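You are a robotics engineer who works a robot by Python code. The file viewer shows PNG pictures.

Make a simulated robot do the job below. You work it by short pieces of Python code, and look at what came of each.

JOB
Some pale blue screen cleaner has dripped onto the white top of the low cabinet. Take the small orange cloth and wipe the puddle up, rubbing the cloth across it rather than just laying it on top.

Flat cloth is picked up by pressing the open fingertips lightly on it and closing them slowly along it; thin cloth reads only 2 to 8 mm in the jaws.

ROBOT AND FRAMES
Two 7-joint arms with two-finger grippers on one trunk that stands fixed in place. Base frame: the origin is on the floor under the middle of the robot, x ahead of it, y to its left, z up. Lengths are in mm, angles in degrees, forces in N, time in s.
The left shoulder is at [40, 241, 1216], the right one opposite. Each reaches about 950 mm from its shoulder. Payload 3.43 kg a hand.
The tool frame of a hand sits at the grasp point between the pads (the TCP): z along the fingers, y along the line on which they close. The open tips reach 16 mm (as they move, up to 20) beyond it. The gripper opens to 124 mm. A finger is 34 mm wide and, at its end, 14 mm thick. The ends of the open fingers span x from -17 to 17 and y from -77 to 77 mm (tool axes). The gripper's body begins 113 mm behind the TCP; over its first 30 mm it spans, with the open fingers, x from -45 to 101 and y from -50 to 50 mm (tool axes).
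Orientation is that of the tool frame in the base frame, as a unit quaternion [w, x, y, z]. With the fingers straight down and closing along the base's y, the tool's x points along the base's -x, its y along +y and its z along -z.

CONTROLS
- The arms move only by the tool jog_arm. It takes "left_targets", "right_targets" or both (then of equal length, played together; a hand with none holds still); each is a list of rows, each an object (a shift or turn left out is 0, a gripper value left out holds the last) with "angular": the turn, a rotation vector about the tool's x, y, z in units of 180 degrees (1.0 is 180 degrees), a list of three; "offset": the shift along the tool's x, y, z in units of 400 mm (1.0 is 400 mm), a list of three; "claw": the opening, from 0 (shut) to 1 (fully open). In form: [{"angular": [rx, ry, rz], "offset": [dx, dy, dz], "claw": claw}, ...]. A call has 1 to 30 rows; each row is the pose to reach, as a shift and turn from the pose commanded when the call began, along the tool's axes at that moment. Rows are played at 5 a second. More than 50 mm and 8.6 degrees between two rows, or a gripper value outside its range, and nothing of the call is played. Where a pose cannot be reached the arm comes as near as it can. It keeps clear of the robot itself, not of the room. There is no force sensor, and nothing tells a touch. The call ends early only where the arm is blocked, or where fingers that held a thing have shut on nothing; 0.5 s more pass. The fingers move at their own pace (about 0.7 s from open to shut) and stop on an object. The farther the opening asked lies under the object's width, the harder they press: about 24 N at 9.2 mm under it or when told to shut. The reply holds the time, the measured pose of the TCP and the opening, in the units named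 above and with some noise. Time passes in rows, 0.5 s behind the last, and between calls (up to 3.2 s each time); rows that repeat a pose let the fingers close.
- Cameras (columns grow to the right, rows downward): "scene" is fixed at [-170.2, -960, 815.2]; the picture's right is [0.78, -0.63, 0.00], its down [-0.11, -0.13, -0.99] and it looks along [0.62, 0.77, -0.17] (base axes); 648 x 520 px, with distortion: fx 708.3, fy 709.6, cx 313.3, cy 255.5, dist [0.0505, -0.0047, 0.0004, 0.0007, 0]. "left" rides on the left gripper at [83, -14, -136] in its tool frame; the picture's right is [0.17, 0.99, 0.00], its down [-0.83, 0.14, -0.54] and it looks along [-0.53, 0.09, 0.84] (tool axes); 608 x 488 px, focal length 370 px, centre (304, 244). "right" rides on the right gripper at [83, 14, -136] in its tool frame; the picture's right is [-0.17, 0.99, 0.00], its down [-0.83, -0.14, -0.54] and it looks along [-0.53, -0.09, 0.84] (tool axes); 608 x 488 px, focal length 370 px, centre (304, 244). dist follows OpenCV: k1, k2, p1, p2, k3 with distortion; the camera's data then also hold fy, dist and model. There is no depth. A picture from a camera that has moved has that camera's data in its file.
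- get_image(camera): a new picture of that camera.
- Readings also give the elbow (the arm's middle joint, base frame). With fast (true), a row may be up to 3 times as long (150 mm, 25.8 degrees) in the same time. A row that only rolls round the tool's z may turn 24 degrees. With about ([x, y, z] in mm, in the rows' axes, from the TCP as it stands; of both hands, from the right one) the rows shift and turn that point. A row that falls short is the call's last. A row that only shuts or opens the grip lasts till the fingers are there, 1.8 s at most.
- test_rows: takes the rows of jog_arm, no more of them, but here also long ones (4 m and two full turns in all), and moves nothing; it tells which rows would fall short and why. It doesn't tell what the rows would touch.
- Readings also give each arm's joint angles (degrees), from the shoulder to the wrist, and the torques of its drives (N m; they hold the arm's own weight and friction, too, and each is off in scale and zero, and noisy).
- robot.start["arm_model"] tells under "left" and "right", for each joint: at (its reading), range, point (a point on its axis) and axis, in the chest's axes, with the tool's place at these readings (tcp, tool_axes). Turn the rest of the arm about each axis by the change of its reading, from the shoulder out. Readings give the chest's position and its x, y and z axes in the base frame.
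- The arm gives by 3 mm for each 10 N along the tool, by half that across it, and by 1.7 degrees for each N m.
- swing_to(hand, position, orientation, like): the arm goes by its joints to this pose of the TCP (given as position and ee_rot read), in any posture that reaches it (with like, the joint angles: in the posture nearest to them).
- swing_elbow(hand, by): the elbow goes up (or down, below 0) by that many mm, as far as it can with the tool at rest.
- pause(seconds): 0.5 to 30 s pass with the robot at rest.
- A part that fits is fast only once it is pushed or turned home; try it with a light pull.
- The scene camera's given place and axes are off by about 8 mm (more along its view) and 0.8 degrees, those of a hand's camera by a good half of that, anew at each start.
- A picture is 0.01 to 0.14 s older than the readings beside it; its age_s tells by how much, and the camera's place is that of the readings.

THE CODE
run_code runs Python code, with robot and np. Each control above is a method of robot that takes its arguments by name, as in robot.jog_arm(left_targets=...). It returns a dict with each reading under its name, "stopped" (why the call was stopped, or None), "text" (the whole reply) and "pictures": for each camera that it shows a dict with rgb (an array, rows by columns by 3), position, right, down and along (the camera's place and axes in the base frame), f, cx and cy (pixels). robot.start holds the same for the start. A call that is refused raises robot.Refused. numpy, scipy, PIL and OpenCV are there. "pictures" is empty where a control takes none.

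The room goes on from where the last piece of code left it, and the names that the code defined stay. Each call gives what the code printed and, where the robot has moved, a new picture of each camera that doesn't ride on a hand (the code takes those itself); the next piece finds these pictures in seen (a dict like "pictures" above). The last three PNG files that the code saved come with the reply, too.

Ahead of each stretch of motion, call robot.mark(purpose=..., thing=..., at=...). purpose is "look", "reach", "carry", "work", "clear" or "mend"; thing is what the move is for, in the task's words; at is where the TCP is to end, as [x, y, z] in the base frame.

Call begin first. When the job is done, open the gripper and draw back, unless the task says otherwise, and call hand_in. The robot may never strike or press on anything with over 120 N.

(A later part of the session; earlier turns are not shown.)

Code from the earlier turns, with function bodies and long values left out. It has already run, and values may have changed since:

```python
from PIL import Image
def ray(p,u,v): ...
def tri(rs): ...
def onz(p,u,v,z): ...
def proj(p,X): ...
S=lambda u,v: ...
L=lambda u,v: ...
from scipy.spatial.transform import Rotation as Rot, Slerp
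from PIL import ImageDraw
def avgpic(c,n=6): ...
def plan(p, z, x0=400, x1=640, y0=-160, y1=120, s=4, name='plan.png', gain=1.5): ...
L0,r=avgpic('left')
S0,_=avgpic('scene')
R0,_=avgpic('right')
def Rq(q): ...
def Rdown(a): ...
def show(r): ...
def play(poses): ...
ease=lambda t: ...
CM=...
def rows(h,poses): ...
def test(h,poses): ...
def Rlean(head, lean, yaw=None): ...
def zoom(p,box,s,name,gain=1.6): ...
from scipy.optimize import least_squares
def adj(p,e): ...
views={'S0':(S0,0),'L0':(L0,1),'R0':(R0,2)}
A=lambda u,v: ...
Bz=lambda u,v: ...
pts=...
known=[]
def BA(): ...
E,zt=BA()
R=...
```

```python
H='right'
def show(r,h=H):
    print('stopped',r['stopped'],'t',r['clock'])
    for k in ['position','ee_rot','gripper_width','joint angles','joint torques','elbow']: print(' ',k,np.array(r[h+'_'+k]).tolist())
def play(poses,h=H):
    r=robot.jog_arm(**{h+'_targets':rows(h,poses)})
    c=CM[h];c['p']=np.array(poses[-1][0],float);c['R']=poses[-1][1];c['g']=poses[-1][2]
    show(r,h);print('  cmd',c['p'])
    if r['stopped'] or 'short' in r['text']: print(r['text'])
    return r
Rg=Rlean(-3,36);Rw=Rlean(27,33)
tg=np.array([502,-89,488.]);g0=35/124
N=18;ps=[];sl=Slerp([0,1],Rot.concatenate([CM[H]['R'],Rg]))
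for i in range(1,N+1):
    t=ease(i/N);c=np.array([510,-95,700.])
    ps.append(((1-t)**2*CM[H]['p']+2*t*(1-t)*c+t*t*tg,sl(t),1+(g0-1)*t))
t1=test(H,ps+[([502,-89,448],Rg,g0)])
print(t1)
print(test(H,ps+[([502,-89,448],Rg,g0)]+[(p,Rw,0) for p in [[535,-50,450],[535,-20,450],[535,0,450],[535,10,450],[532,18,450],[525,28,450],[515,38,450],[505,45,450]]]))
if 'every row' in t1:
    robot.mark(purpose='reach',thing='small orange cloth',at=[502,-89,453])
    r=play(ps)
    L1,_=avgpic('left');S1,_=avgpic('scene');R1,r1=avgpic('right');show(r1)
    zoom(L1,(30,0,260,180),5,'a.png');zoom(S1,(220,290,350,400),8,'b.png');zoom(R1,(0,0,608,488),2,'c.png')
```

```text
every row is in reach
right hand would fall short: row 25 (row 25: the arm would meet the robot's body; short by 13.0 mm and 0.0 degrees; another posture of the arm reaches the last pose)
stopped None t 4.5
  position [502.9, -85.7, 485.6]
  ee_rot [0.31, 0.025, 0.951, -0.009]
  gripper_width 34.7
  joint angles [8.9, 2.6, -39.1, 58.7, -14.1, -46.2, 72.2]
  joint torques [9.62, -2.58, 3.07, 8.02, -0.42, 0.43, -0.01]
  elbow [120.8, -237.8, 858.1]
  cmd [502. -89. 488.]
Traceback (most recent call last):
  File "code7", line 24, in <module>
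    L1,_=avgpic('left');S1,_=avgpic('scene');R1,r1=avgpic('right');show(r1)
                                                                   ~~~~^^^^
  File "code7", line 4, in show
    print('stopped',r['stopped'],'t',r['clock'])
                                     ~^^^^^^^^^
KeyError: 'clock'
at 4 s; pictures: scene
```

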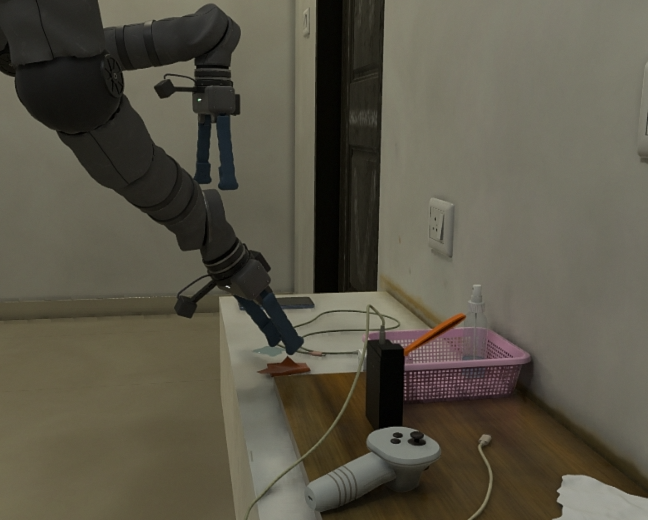

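```python
print(r1.keys(), r['text'])
for p in [R0,R1]: print({k:np.array(v).round(4).tolist() for k,v in p.items() if k!='rgb'})
# tool pose from the camera pose
def camB(p):
    B=np.stack([p['right'],p['down'],p['along']],1);U,_,Vt=np.linalg.svd(B);return U@Vt
T0=Rq(robot.start['right_ee_rot']).as_matrix()
Bc=T0.T@camB(R0);pc=T0.T@(R0['position']-np.array(robot.start['right_position']))
print(Bc.round(3).tolist(),pc)
def toolpose(p):
    T=camB(p)@Bc.T;return p['position']-T@pc,Rot.from_matrix(T)
tp,tR=toolpose(R1);print(tp,np.degrees((tR*Rg.inv()).as_rotvec()))
zoom(L1,(30,0,260,180),5,'a.png');zoom(S1,(220,290,350,400),8,'b.png');zoom(R1,(0,0,608,488),2,'c.png')
```

```text
dict_keys(['stopped', 'text', 'taken', 'pictures']) clock: 4.5
left_position: [517.3, 132.4, 726.5]
left_ee_rot: [0.0, 0.11, 0.994, 0.0]
left_gripper_width: 123.8
left_joint angles: [35.9, 20.4, -47.9, 87.7, 81.6, -122.6, 73.2]
left_joint torques: [12.81, 1.02, 7.18, 6.73, 0.04, -0.1, -0.01]
left_elbow: [261.0, 347.4, 942.9]
right_position: [502.9, -85.7, 485.6]
right_ee_rot: [0.31, 0.025, 0.951, -0.009]
right_gripper_width: 34.7
right_joint angles: [8.9, 2.6, -39.1, 58.7, -14.1, -46.2, 72.2]
right_joint torques: [9.62, -2.58, 3.07, 8.02, -0.42, 0.43, -0.01]
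right_elbow: [120.8, -237.8, 858.1]
right joints allow a turn about the tool's z of: [60.0, -320.0]
chest position: [-0.8, 0.1, 1216.6]
chest axes: [[1.0, 0.0, 0.0], [0.0, 1.0, 0.0], [0.0, 0.0, 1.0]]
{'position': [522.8, -336.6, 874.3], 'right': [0.3801, 0.9249, 0.0009], 'down': [0.7787, -0.3205, 0.5394], 'along': [0.4992, -0.2043, -0.842], 'f': 370.2, 'cx': 304.0, 'cy': 244.0, 'age_s': 0.031}
{'position': [356.4, -63.0, 547.8], 'right': [0.1879, 0.9774, 0.0968], 'down': [0.3458, -0.1582, 0.9249], 'along': [0.9193, -0.1402, -0.3677], 'f': 370.2, 'cx': 304.0, 'cy': 244.0, 'age_s': 0.03}
[[-0.167, -0.83, -0.532], [0.986, -0.141, -0.089], [-0.001, -0.539, 0.842]] [  84.5   15.3 -135.2]
[503.2 -86.5 488.2] [-0.1 -0.  -0.1]
at 4 s; pictures: a.png, b.png, c.png
```

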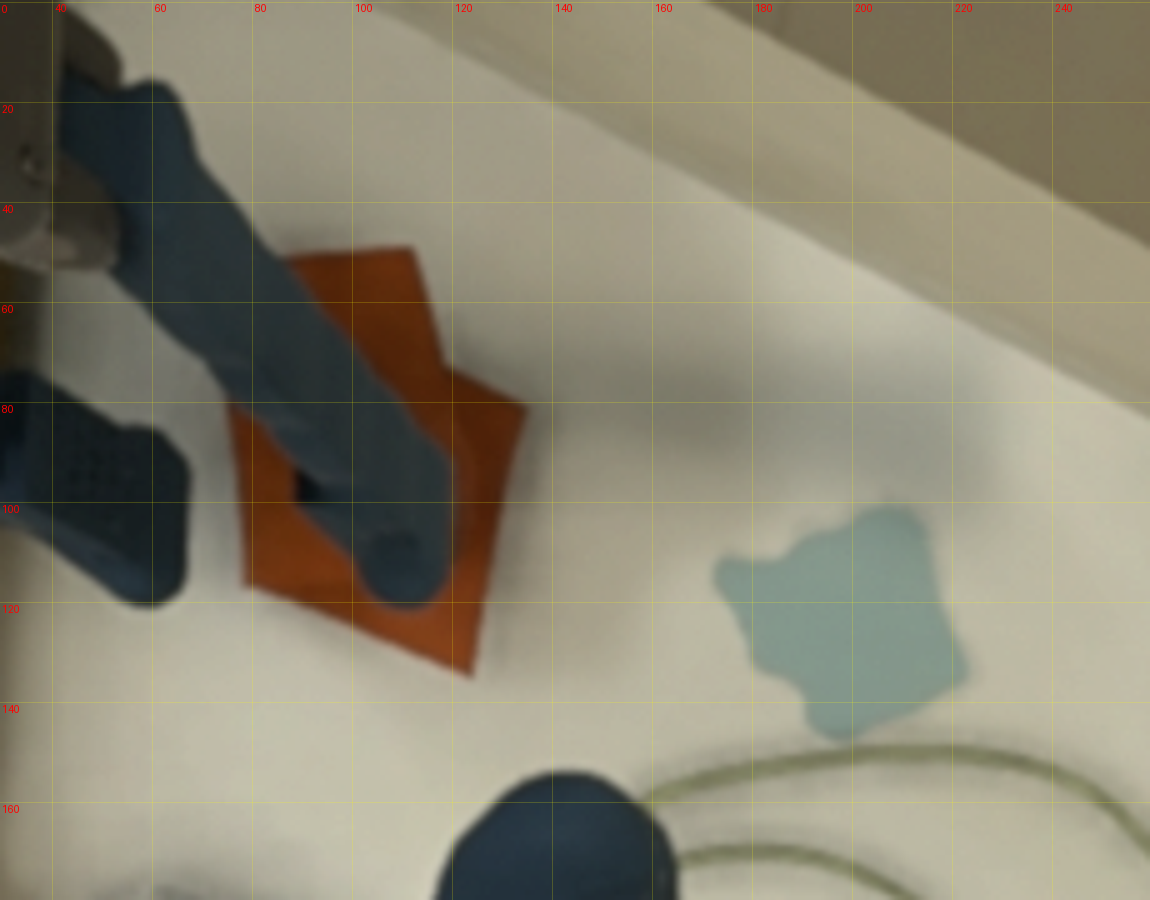

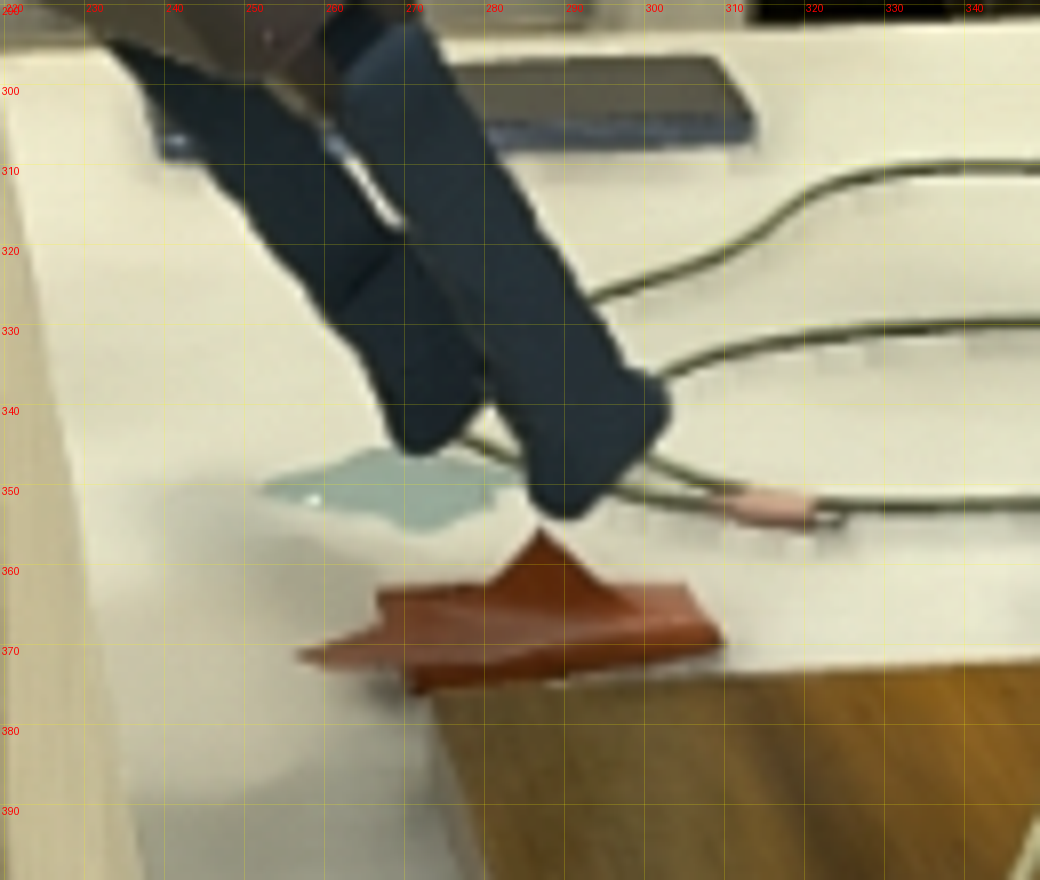

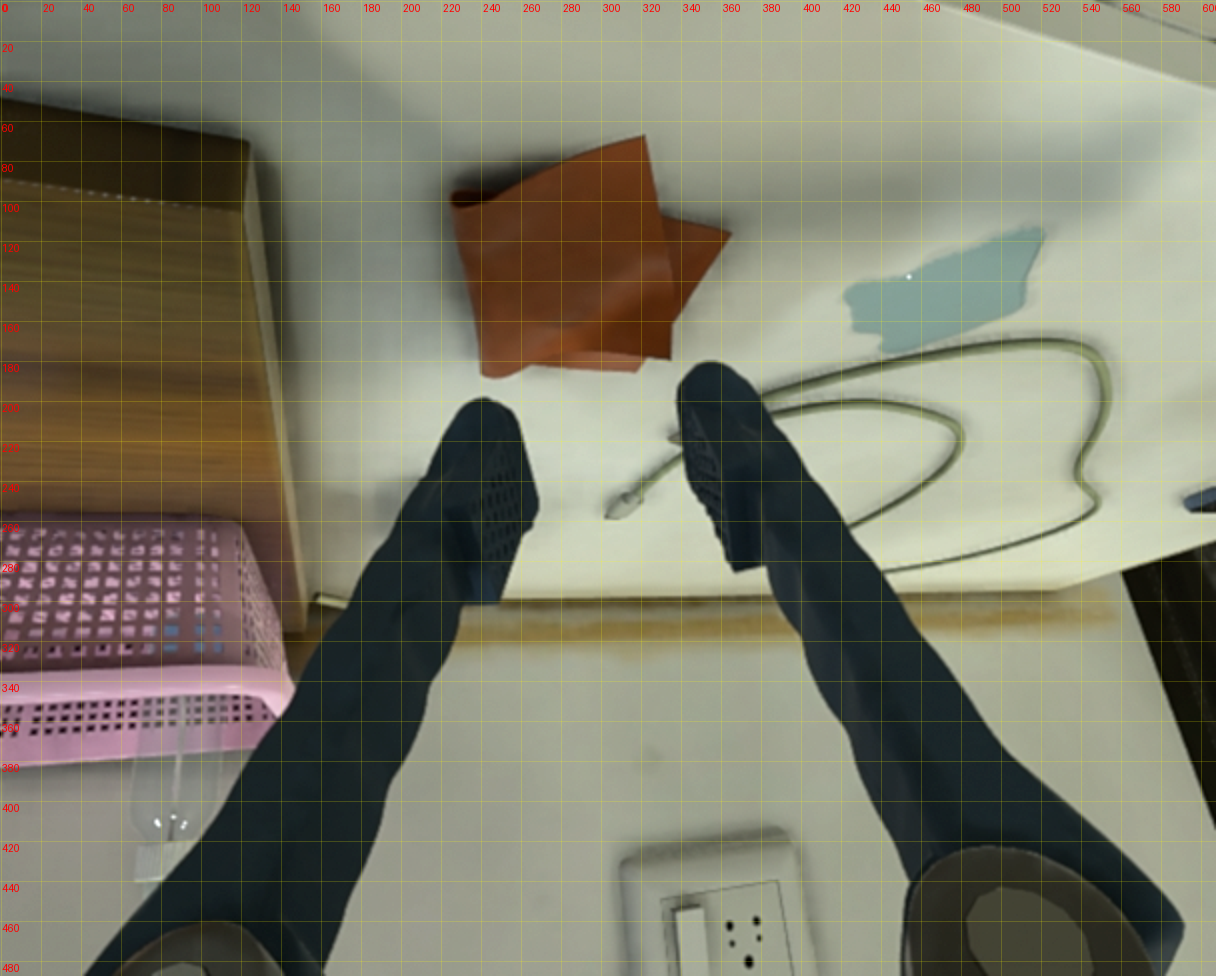

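```python
views.update({'R1':(R1,2),'L1':(L0,1),'S1':(S0,0)})
for n,o in {'c1':L(645,134),'c2':L(450,198),'c3':L(480,372),'c4':L(637,373),'c5':L(733,233),'pk':L(671,360),'pu1':L(1035,226),'pu2':L(843,296),'pu3':L(888,353),'cabb':L(1056,590)}.items(): pts[n][0]['R1']=o
pts['tipA']=({'S1':(289.8,350.0),'L1':(59,93),'R1':(242,215)},None)
pts['tipB']=({'S1':(271.8,342.3),'R1':(355,197)},None)
pts['tipA2']=({'S1':(298.7,340.3),'L1':(58.7,113)},None)
pts['plug']=({'R0':L(1098,135),'R1':L(610,517)},2)
E,zt=BA()
for pp in [np.array([502.9,-85.7,485.6]),R1['position']-tR.apply([83,14,-136])]:
    print(pp,[pp+tR.apply(v) for v in [(10,-24.5,13),(10,24.5,13),(-10,-24.5,13)]])
plan(adj(R1,E[2]),zt+1,gain=1.4)
zoom(R1,(200,50,400,250),5,'a.png',2)
```

```text
cabf [699.1 408.5 431.2] {'S0': array([ 0.6, -0.2]), 'L0': array([ 0.1, -0.3])}
cabb [1042.9  207.7  431.2] {'S0': array([ 0.4, -0.4]), 'L0': array([ 0. , -0.3]), 'R1': array([ 0.1, -0.2])}
c1 [466.8 -64.9 430.6] {'S0': array([-0.1,  0. ]), 'L0': array([ 0.1, -0.1]), 'R1': array([-0.1,  0.1])}
c2 [ 467.4 -106.1  434.7] {'S0': array([-0.2, -0.4]), 'L0': array([0.7, 0. ]), 'R1': array([-0.3,  0. ])}
c3 [ 531.  -123.2  435.8] {'S0': array([-0.3, -0.4]), 'L0': array([0.1, 0.4]), 'R1': array([-0.2, -0.2])}
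c4 [555.3 -80.9 431.5] {'S0': array([-0.2, -0.1]), 'L0': array([0.1, 0.1]), 'R1': array([-0.1,  0. ])}
c5 [498.3 -49.2 433.1] {'S0': array([-0.4,  0.3]), 'L0': array([ 0.4, -0.1]), 'R1': array([-0.2,  0.2])}
pk [526.4 -68.7 446.5] {'S0': array([-0.2,  0.4]), 'L0': array([-0.3,  0.2]), 'R1': array([0.1, 0. ])}
pu1 [522.3  25.4 430.9] {'S0': array([0.4, 0.3]), 'L0': array([-0.3, -0.5]), 'R1': array([0.3, 0.4])}
pu2 [534.8 -20.1 431.4] {'S0': array([ 1.3, -0.4]), 'L0': array([-0.5,  0.4]), 'R1': array([ 0.3, -0.7])}
pu3 [573.5  -2.4 430.9] {'S0': array([-0.3, -0.2]), 'L0': array([-0.3, -0.1]), 'R1': array([0.2, 0.4])}
phb [802.6 192.5 438.1] {'S0': array([-0.4,  0.3]), 'L0': array([-0.1,  0.3])}
phc [840.1 254.7 436.6] {'S0': array([-0.9,  0.6]), 'L0': array([-0.3,  0.7])}
phd [665.2 272.6 439. ] {'S0': array([ 0.7, -0.2]), 'L0': array([ 0.2, -0.4])}
logo [ 648.4 -191.7  459.4] {'R0': array([0.1, 0.2]), 'L0': array([-0.1, -0.3])}
pin1 [ 676.8 -207.1  447.3] {'R0': array([-0., -0.]), 'L0': array([0. , 0.1])}
pin2 [ 686.  -191.2  446.5] {'R0': array([-0., -0.]), 'L0': array([0., 0.])}
chc [ 616.8 -142.5  456.1] {'R0': array([0., 0.]), 'L0': array([-0. , -0.1])}
spray [ 677.1 -327.7  590. ] {'R0': array([-0.1,  0.2]), 'S0': array([-0.3,  0.1])}
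orange [ 508.4 -437.2  596.9] {'R0': array([ 0.1, -0.2]), 'S0': array([ 0.4, -0.1])}
tipA [ 499.3 -111.6  471.7] {'S1': array([ 0.2, -0. ]), 'L1': array([ 0. , -0.1]), 'R1': array([0., 0.])}
tipB [501.8 -60.4 471.6] {'S1': array([ 0.1, -0.2]), 'R1': array([-0., -0.])}
tipA2 [ 515.8 -111.9  484.1] {'S1': array([-0.3,  0.2]), 'L1': array([-0.1,  0.2])}
plug [ 674.6 -112.3  433.5] {'R0': array([-0.6,  0.1]), 'R1': array([ 0.5, -0.6])}
S0 [-0.4  0.4]
S0 [-0.   0.4]
S0 [ 0.3 -0.1]
S0 [ 0.2 -0. ]
[[ 3.1 -1.7  8.6 -0.3  1.2 -0.3]
 [-3.5  2.5  4.  -0.5  0.1 -0.2]
 [ 0.6  0.4 -1.1  0.2 -0.2  0.2]] table 431.17624439058983 +- 1.0607592173112752
[502.9 -85.7 485.6] [array([ 501.1, -110.2,  469.3]), array([503.8, -61.2, 469.2]), array([ 517.3, -111. ,  481. ])]
[502.5 -85.1 486.7] [array([ 500.8, -109.6,  470.3]), array([503.4, -60.7, 470.2]), array([ 516.9, -110.5,  482.1])]
at 4 s; pictures: plan.png, a.png
```

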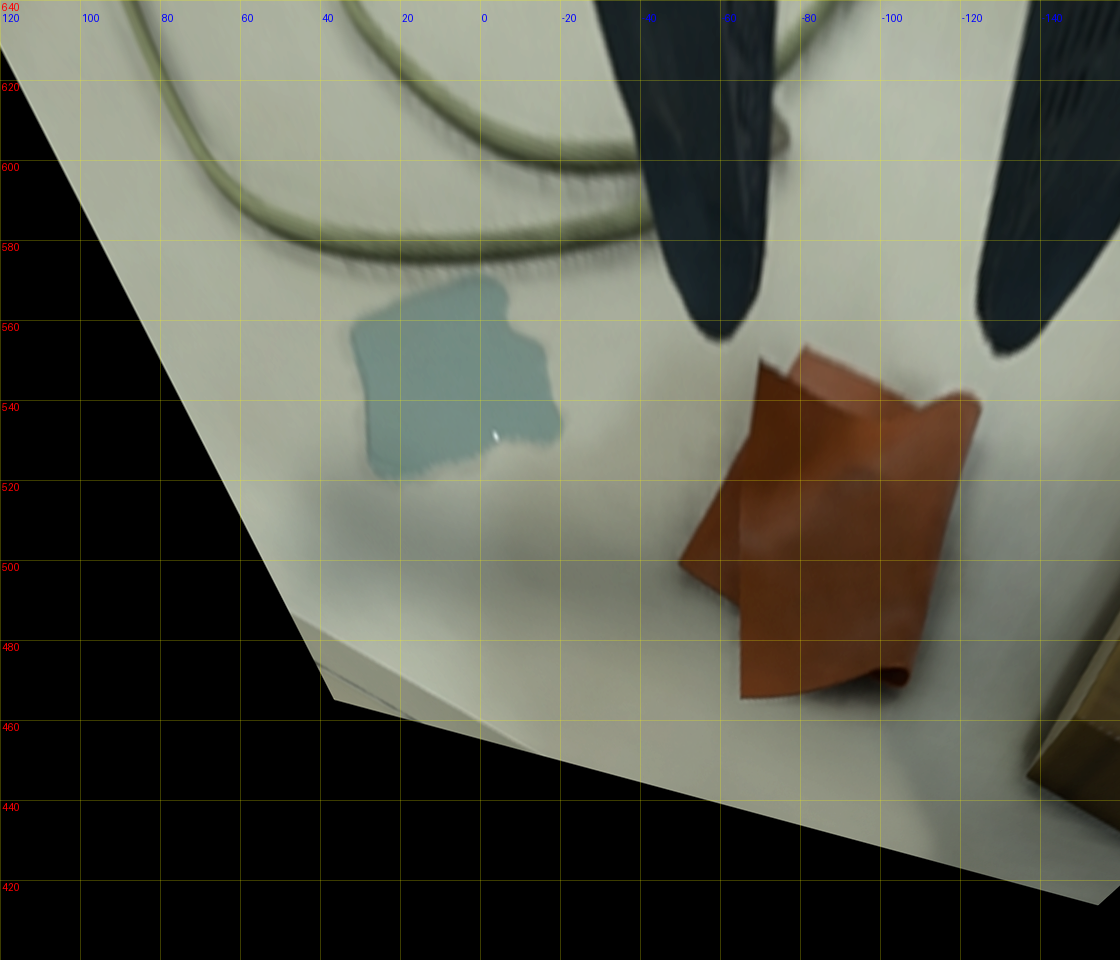

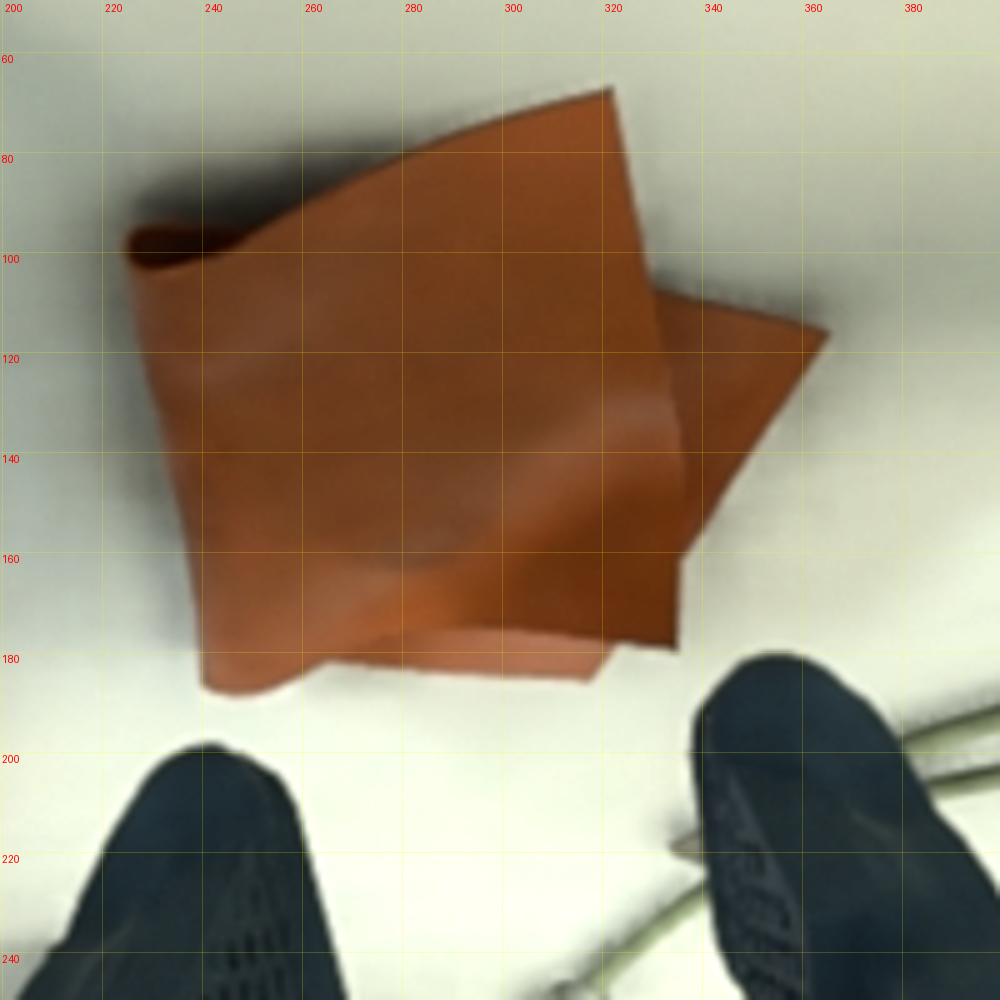

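```python
def seg(p1,R1_,g1,n,h=H,start=None,e=ease):
    p0,R0_,g0_=start if start else (CM[h]['p'],CM[h]['R'],CM[h]['g'])
    sl=Slerp([0,1],Rot.concatenate([R0_,R1_]))
    return [(np.array(p0)+(np.array(p1,float)-p0)*e(i/n),sl(e(i/n)),g0_+(g1-g0_)*e(i/n)) for i in range(1,n+1)]
def look(lb=(30,0,260,180),sb=(220,300,350,400),rb=(160,90,460,330)):
    global Lp,Sp,Rp
    Lp,_=avgpic('left',4);Sp,_=avgpic('scene',4);Rp,_=avgpic('right',4)
    zoom(Lp,lb,5,'a.png');zoom(Sp,sb,8,'b.png');zoom(Rp,rb,4 if rb[2]-rb[0]<=320 else 2,'c.png',1.8)
    tp,tR=toolpose(Rp);print('tcp by camera',Rp['position']-tR.apply([83,14,-136]),np.degrees((tR*CM[H]['R'].inv()).as_rotvec()).round(2).tolist())
robot.mark(purpose='reach',thing='small orange cloth',at=[504,-86.5,454.5])
ps=[(p,R,31/124) for p,R,g in seg([504,-86.5,454.5],Rg,31/124,6)]
r=play(ps);look()
```

```text
stopped None t 6.3
  position [504.3, -86.0, 456.6]
  ee_rot [0.311, 0.024, 0.95, -0.008]
  gripper_width 30.7
  joint angles [12.5, -0.6, -39.7, 45.6, -22.4, -38.0, 77.5]
  joint torques [9.95, -2.5, 2.73, 7.12, -0.36, 0.37, 0.03]
  elbow [141.1, -217.9, 860.4]
  cmd [504.  -86.5 454.5]
tcp by camera [504.2 -85.6 453.9] [-0.17, -0.12, -0.1]
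at 6 s; pictures: scene, a.png, b.png, c.png
```

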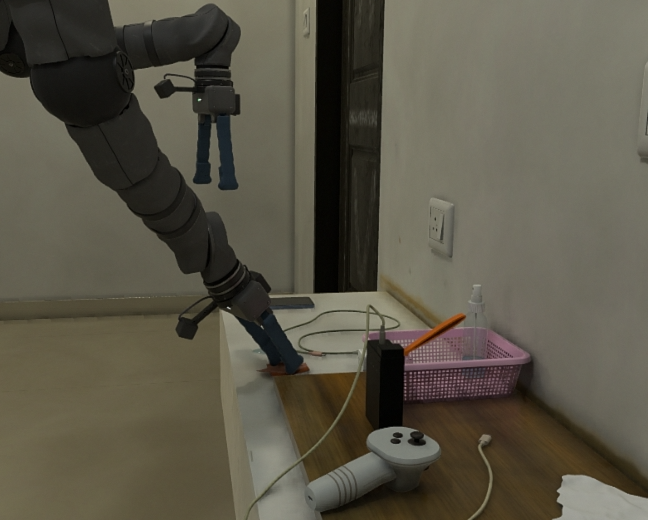

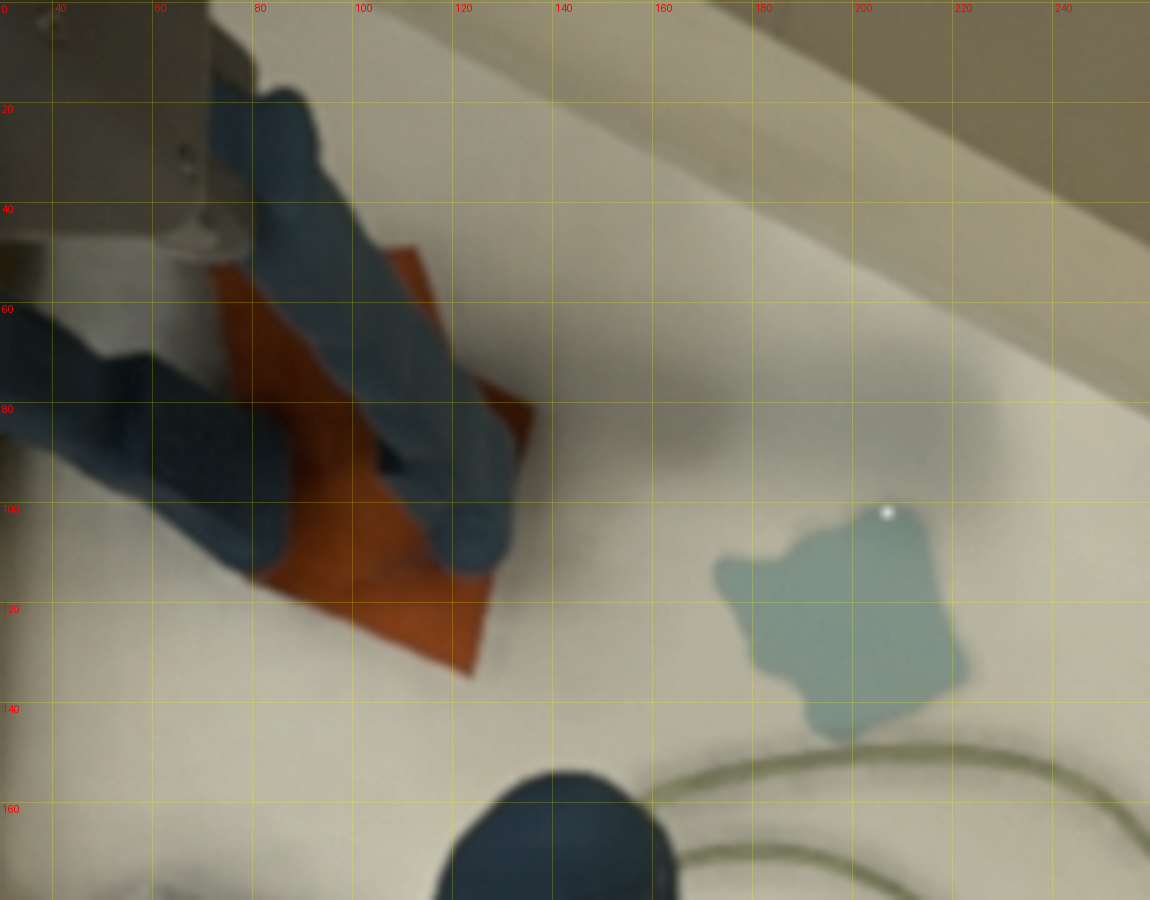

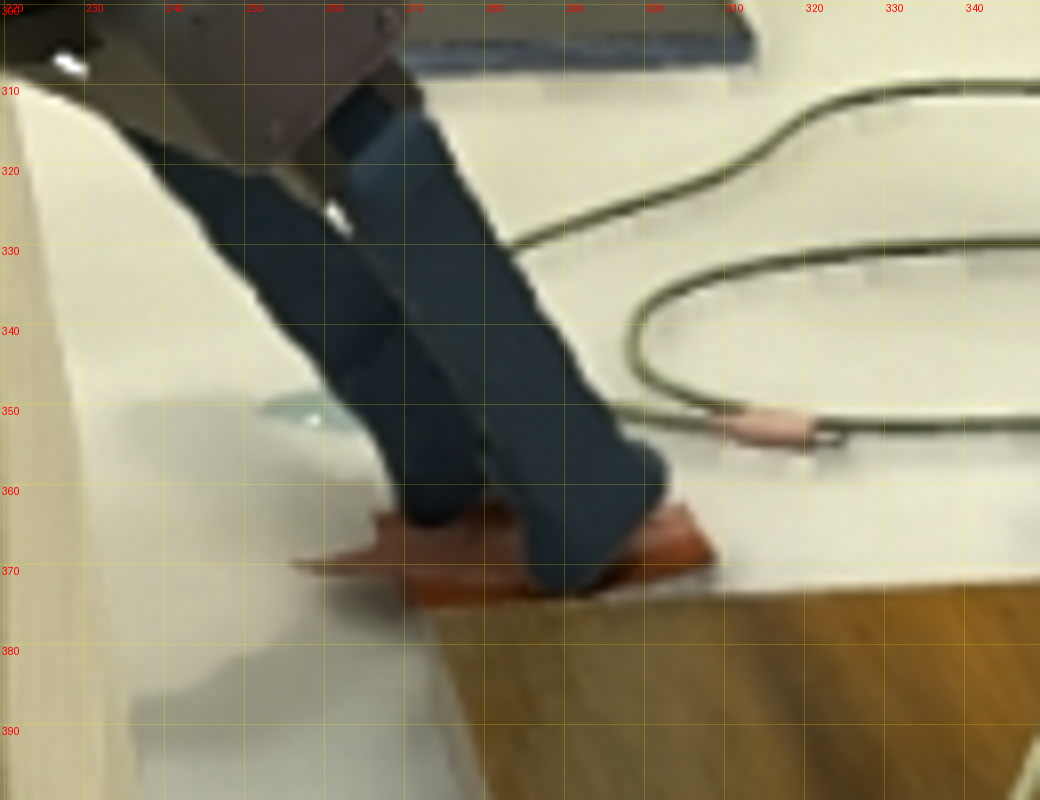

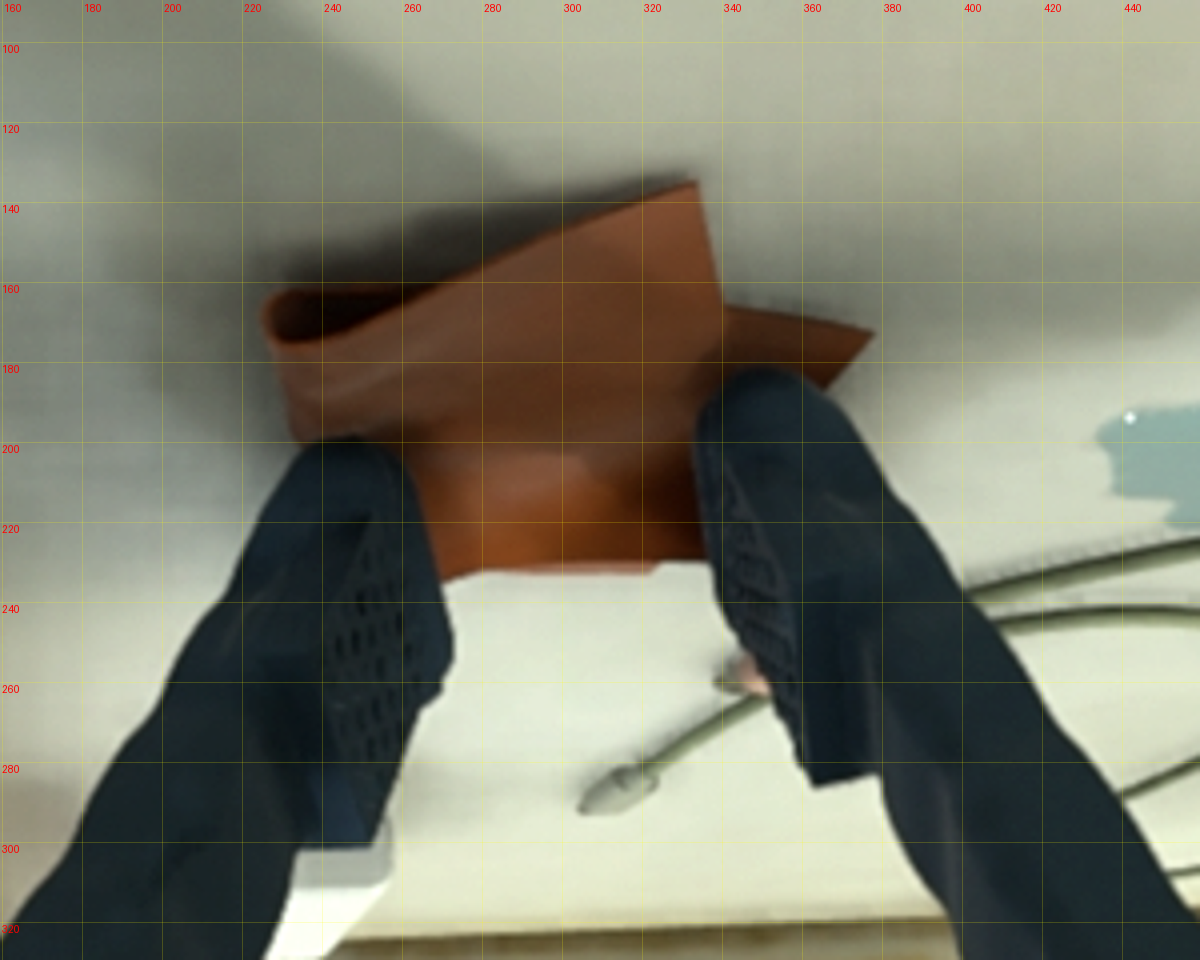

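```python
robot.mark(purpose='reach',thing='small orange cloth',at=[504,-86.5,452.5])
pg=np.array([504,-86.5,452.5])
ps=[(pg,Rg,31/124)]+[(pg,Rg,w/124) for w in [27.5,24,20.5,17,13.5,10,6.5,3.2,0]]
r=play(ps);look()
```

```text
stopped None t 33.8
  position [503.4, -85.5, 454.3]
  ee_rot [0.309, 0.024, 0.951, -0.007]
  gripper_width 2.2
  joint angles [12.7, -0.6, -39.7, 45.1, -22.4, -37.4, 77.2]
  joint torques [10.22, -2.0, 2.73, 7.59, -0.41, 0.23, -0.02]
  elbow [143.2, -217.9, 863.2]
  cmd [504.  -86.5 452.5]
tcp by camera [504.  -85.5 451.5] [-0.02, 0.05, 0.2]
at 34 s; pictures: scene, a.png, b.png, c.png
```

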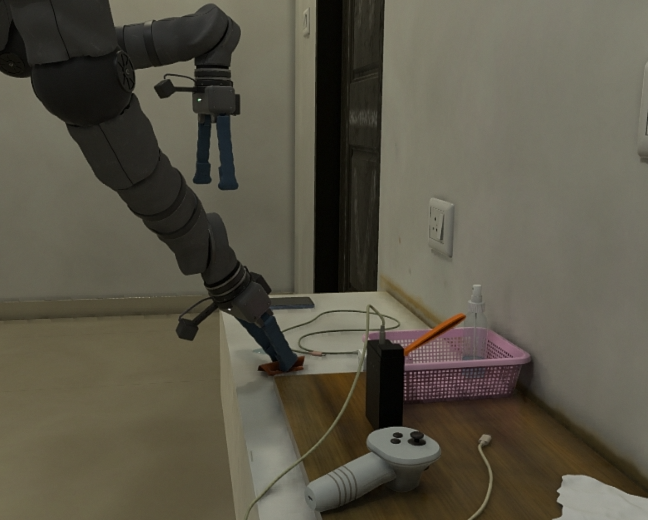

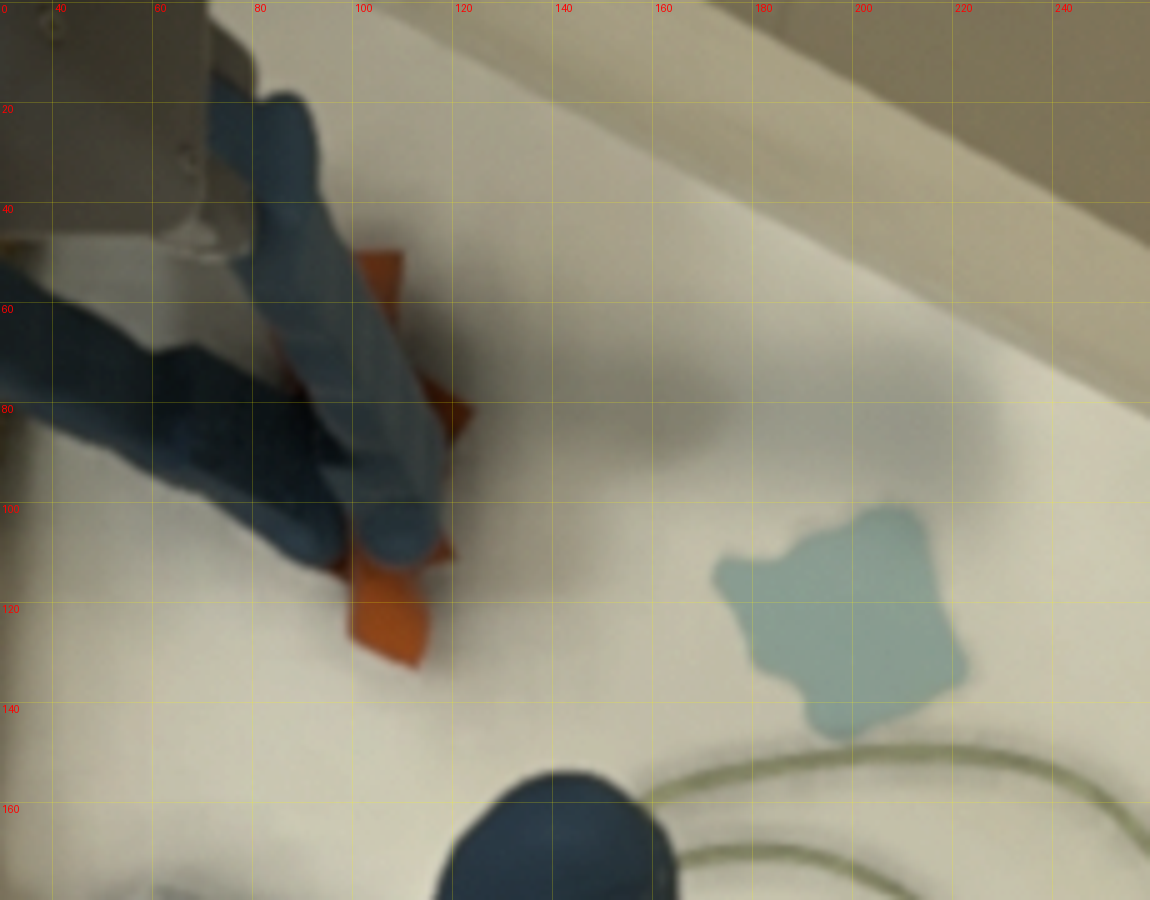

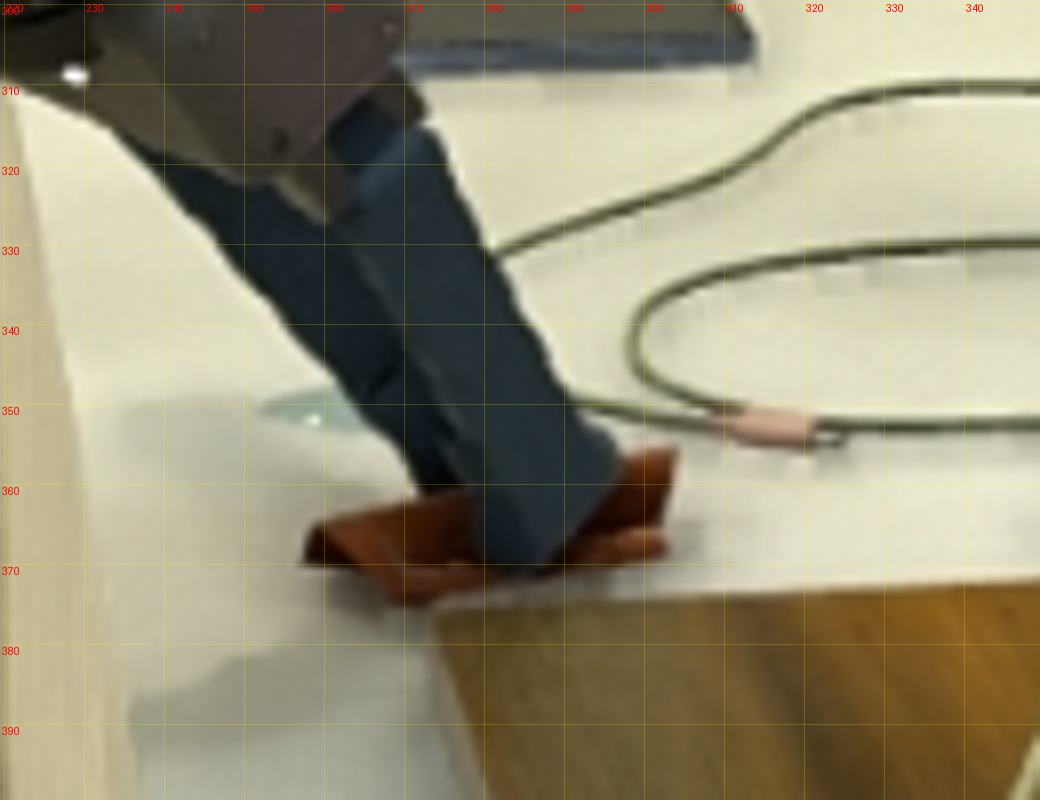

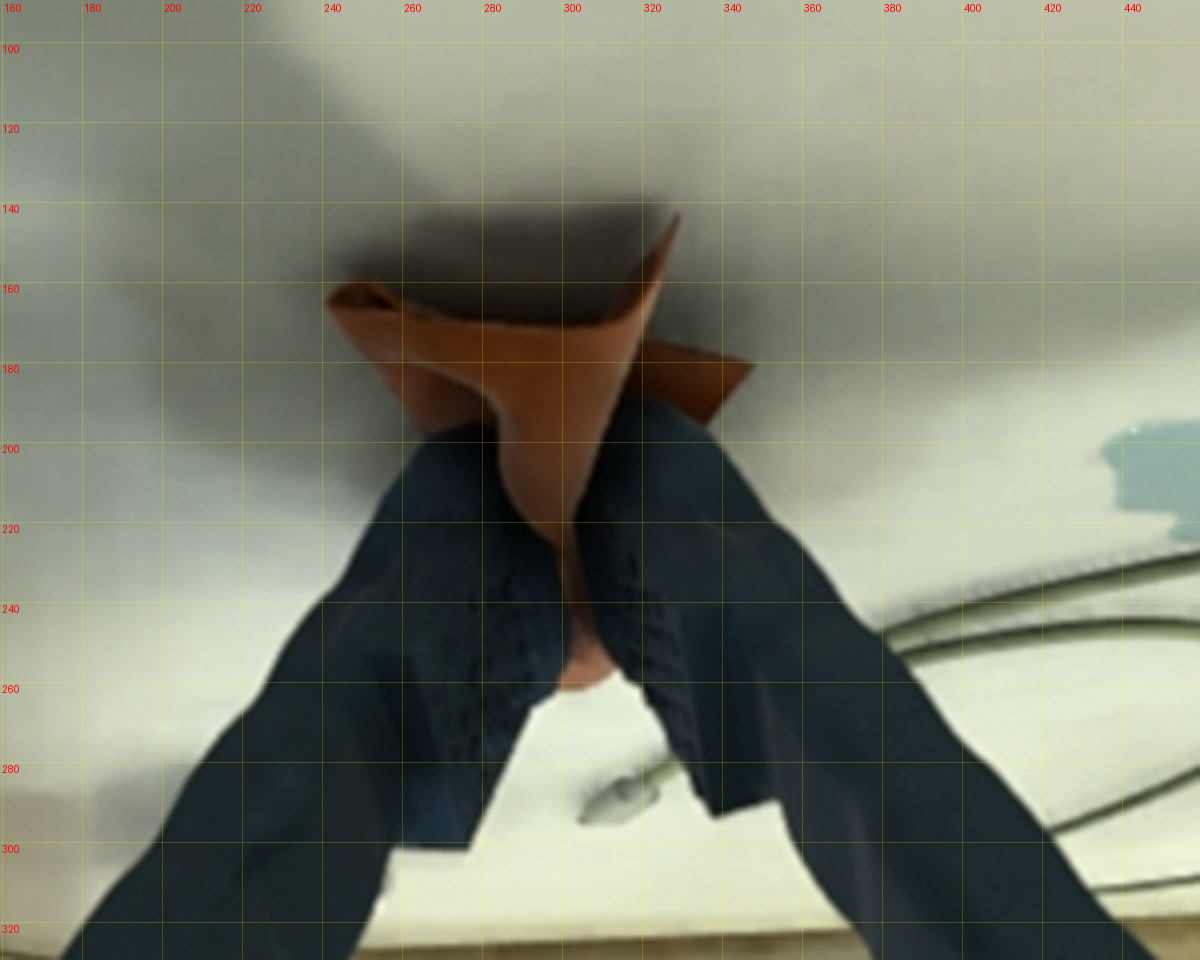

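```python
La=adj(L0,E[1]);Sa=adj(S0,E[0])
print('far corner',onz(La,113,133.5,432),'ridge end',tri([ray(La,99,126),ray(Sa,304,355.5)]),'c3',onz(Sa,302.5,369,432))
def look(lb=(70,10,300,190),sb=(220,300,350,400),rb=(0,60,608,360)):
    global Lp,Sp,Rp
    Lp,_=avgpic('left',1);Sp,_=avgpic('scene',1);Rp,_=avgpic('right',1)
    zoom(Lp,lb,5,'a.png');zoom(Sp,sb,8,'b.png');zoom(Rp,rb,4 if rb[2]-rb[0]<=320 else 2,'c.png',1.6)
    tp,tR=toolpose(Rp);print('tcp by camera',Rp['position']-tR.apply([83,14,-136]),np.degrees((tR*CM[H]['R'].inv()).as_rotvec()).round(2).tolist())
Rw=Rlean(27,33)
p1=np.array([525,-50,452.])
N=9;ps=seg(p1,Rw,0,N)
ps=[(p+[0,0,14*np.sin(np.pi*(i+1)/N)],R,g) for i,(p,R,g) in enumerate(ps)]
t1=test(H,ps+[(p,Rw,0) for p in [[526,-20,451],[526,0,451],[526,16,451],[522,25,451],[516,33,451]]]);print(t1)
if 'every row' in t1:
    robot.mark(purpose='carry',thing='small orange cloth',at=p1.tolist())
    r=play(ps);look()
```

```text
far corner [552.2 -93.  432. ] ridge end (array([539.2, -96.4, 450.2]), [0.9, 0.9]) c3 [ 530.3 -104.9  432. ]
every row is in reach
stopped None t 36.1
  position [526.2, -48.3, 451.4]
  ee_rot [0.278, -0.224, 0.932, 0.066]
  gripper_width 2.2
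  joint angles [24.9, 5.1, -63.1, 38.4, 18.0, -22.1, 34.2]
  joint torques [13.28, -1.3, 5.28, 6.48, -0.26, 0.48, 0.0]
  elbow [208.2, -246.2, 885.9]
  cmd [525. -50. 452.]
tcp by camera [526.7 -48.7 449.6] [-0.1, -0.21, 0.01]
at 36 s; pictures: scene, a.png, b.png, c.png
```

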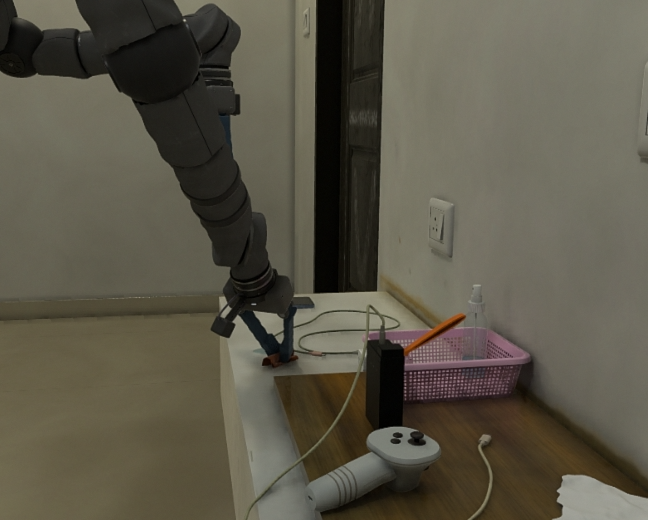

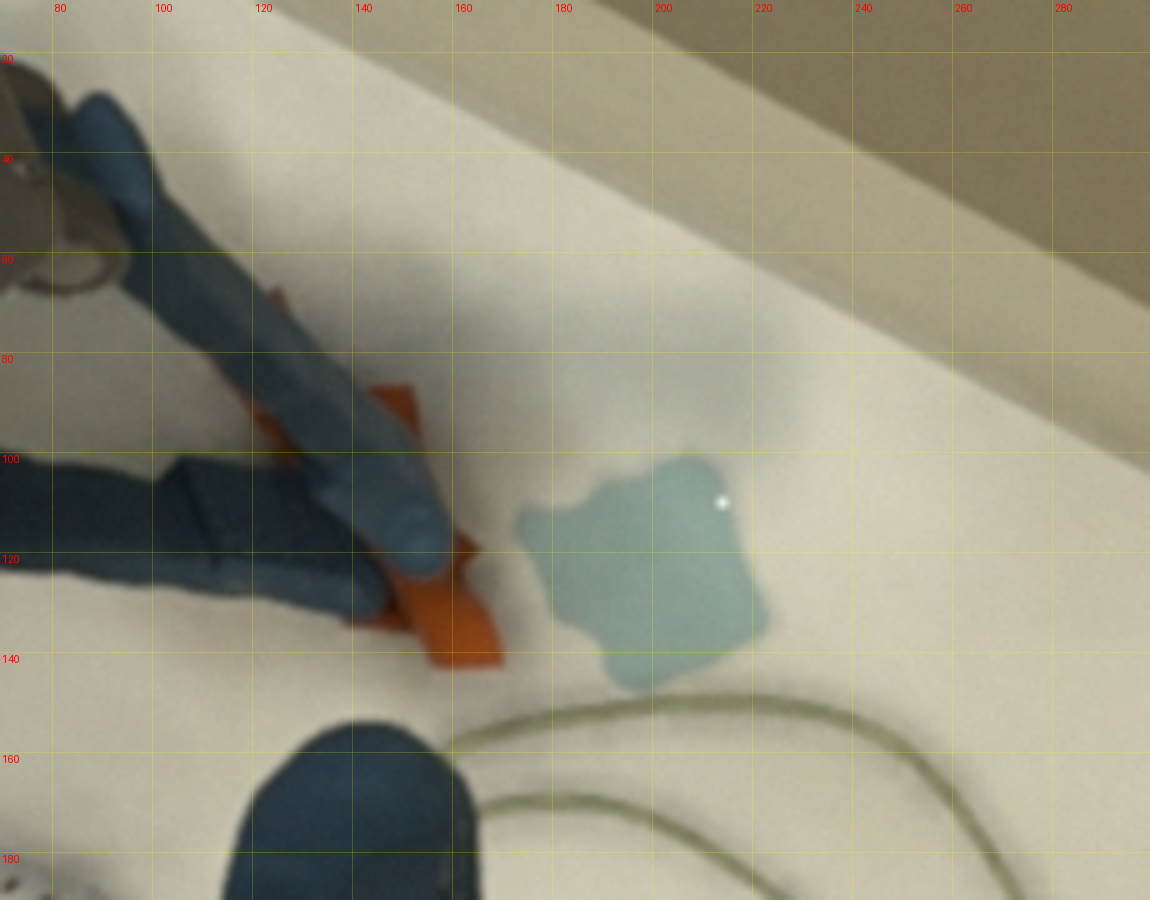

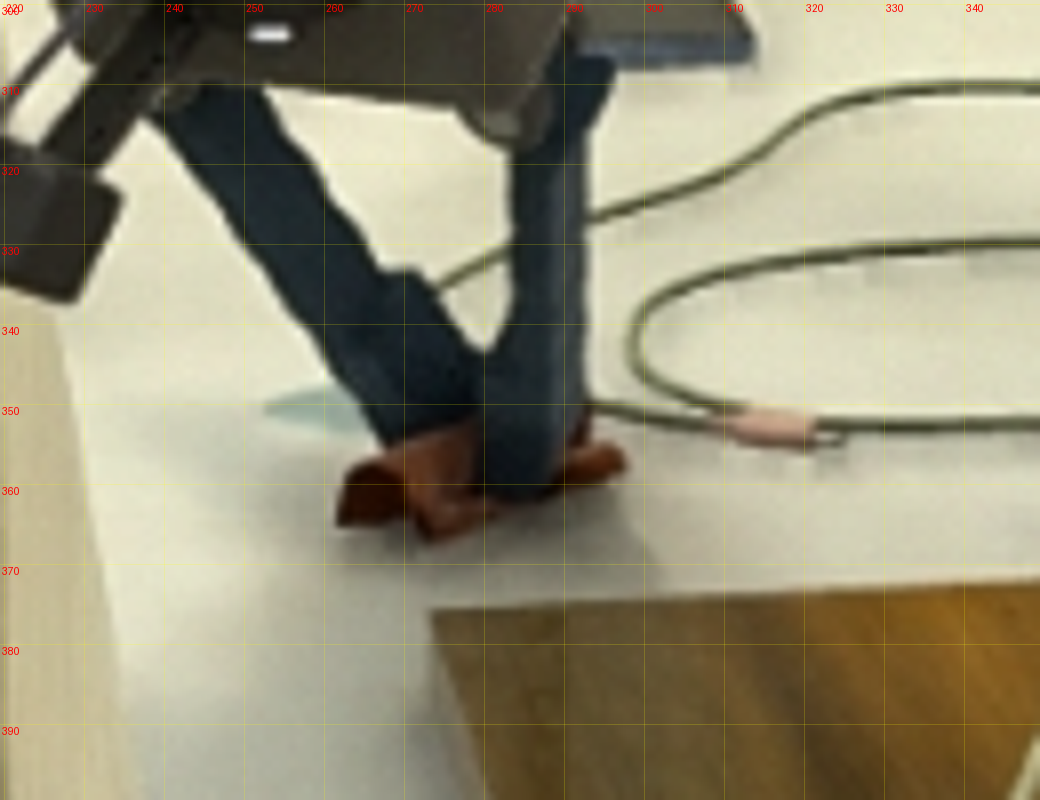

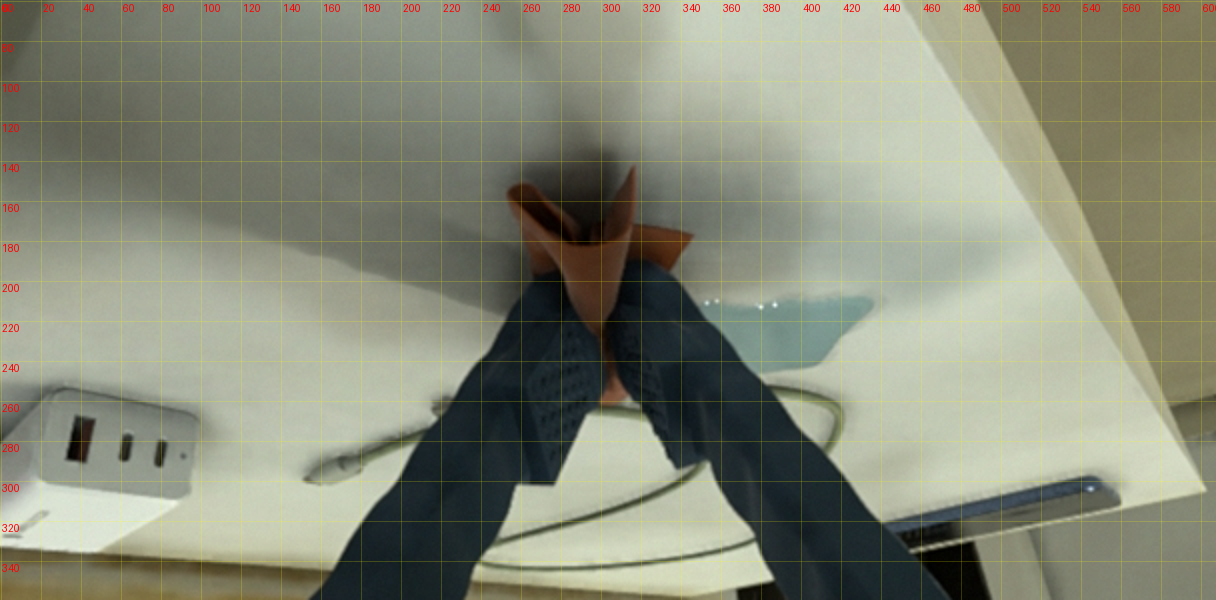

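```python
tp=Rp['position']-Rw.apply([83,14,-136])
for v in [(10,-8,13),(10,8,13),(-10,8,13),(-10,-8,13)]:
    X=tp+Rw.apply(v)+[-1.5,-.8,1.4];print(v,X,'S',proj(Sa,X),'S bottom',proj(Sa,X+7.3*Sa['down']),'L',proj(La,X))
print('corner',onz(La,170.3,143,432),'lobe',onz(La,196,147.5,431),'cable',[onz(La,u,v,433) for u,v in [(170,155.3),(196,151),(215,150),(240,153.5)]])
Ra=adj(Rp,E[2])
print('plug',proj(Ra,[674.6,-112.3,433.5]))
plan(Ra,431.2,x0=480,x1=640,y0=-120,y1=100,name='a.png')
plan(La,431.2,x0=480,x1=640,y0=-120,y1=100,name='b.png')
```

```text
(10, -8, 13) [527.4 -57.2 434.3] S [283.1 360.5] S bottom [283.1 364.9] L [136.4 110. ]
(10, 8, 13) [520.2 -42.9 434.3] S [274.5 359.2] S bottom [274.5 363.6] L [147.2 102.5]
(-10, 8, 13) [535.1 -35.3 445.2] S [278.8 350.1] S bottom [278.8 354.4] L [154.5 118.6]
(-10, -8, 13) [542.4 -49.6 445.2] S [287.4 351.3] S bottom [287.4 355.7] L [143.5 126.1]
corner [566.7 -29.9 432. ] lobe [573.9  -1.4 431. ] cable [array([581. , -33.6, 433. ]), array([577.5,  -1.6, 433. ]), array([577.5,  20.9, 433. ]), array([583.3,  49.7, 433. ])]
plug [156.2 300.9]
at 36 s; pictures: a.png, b.png
```

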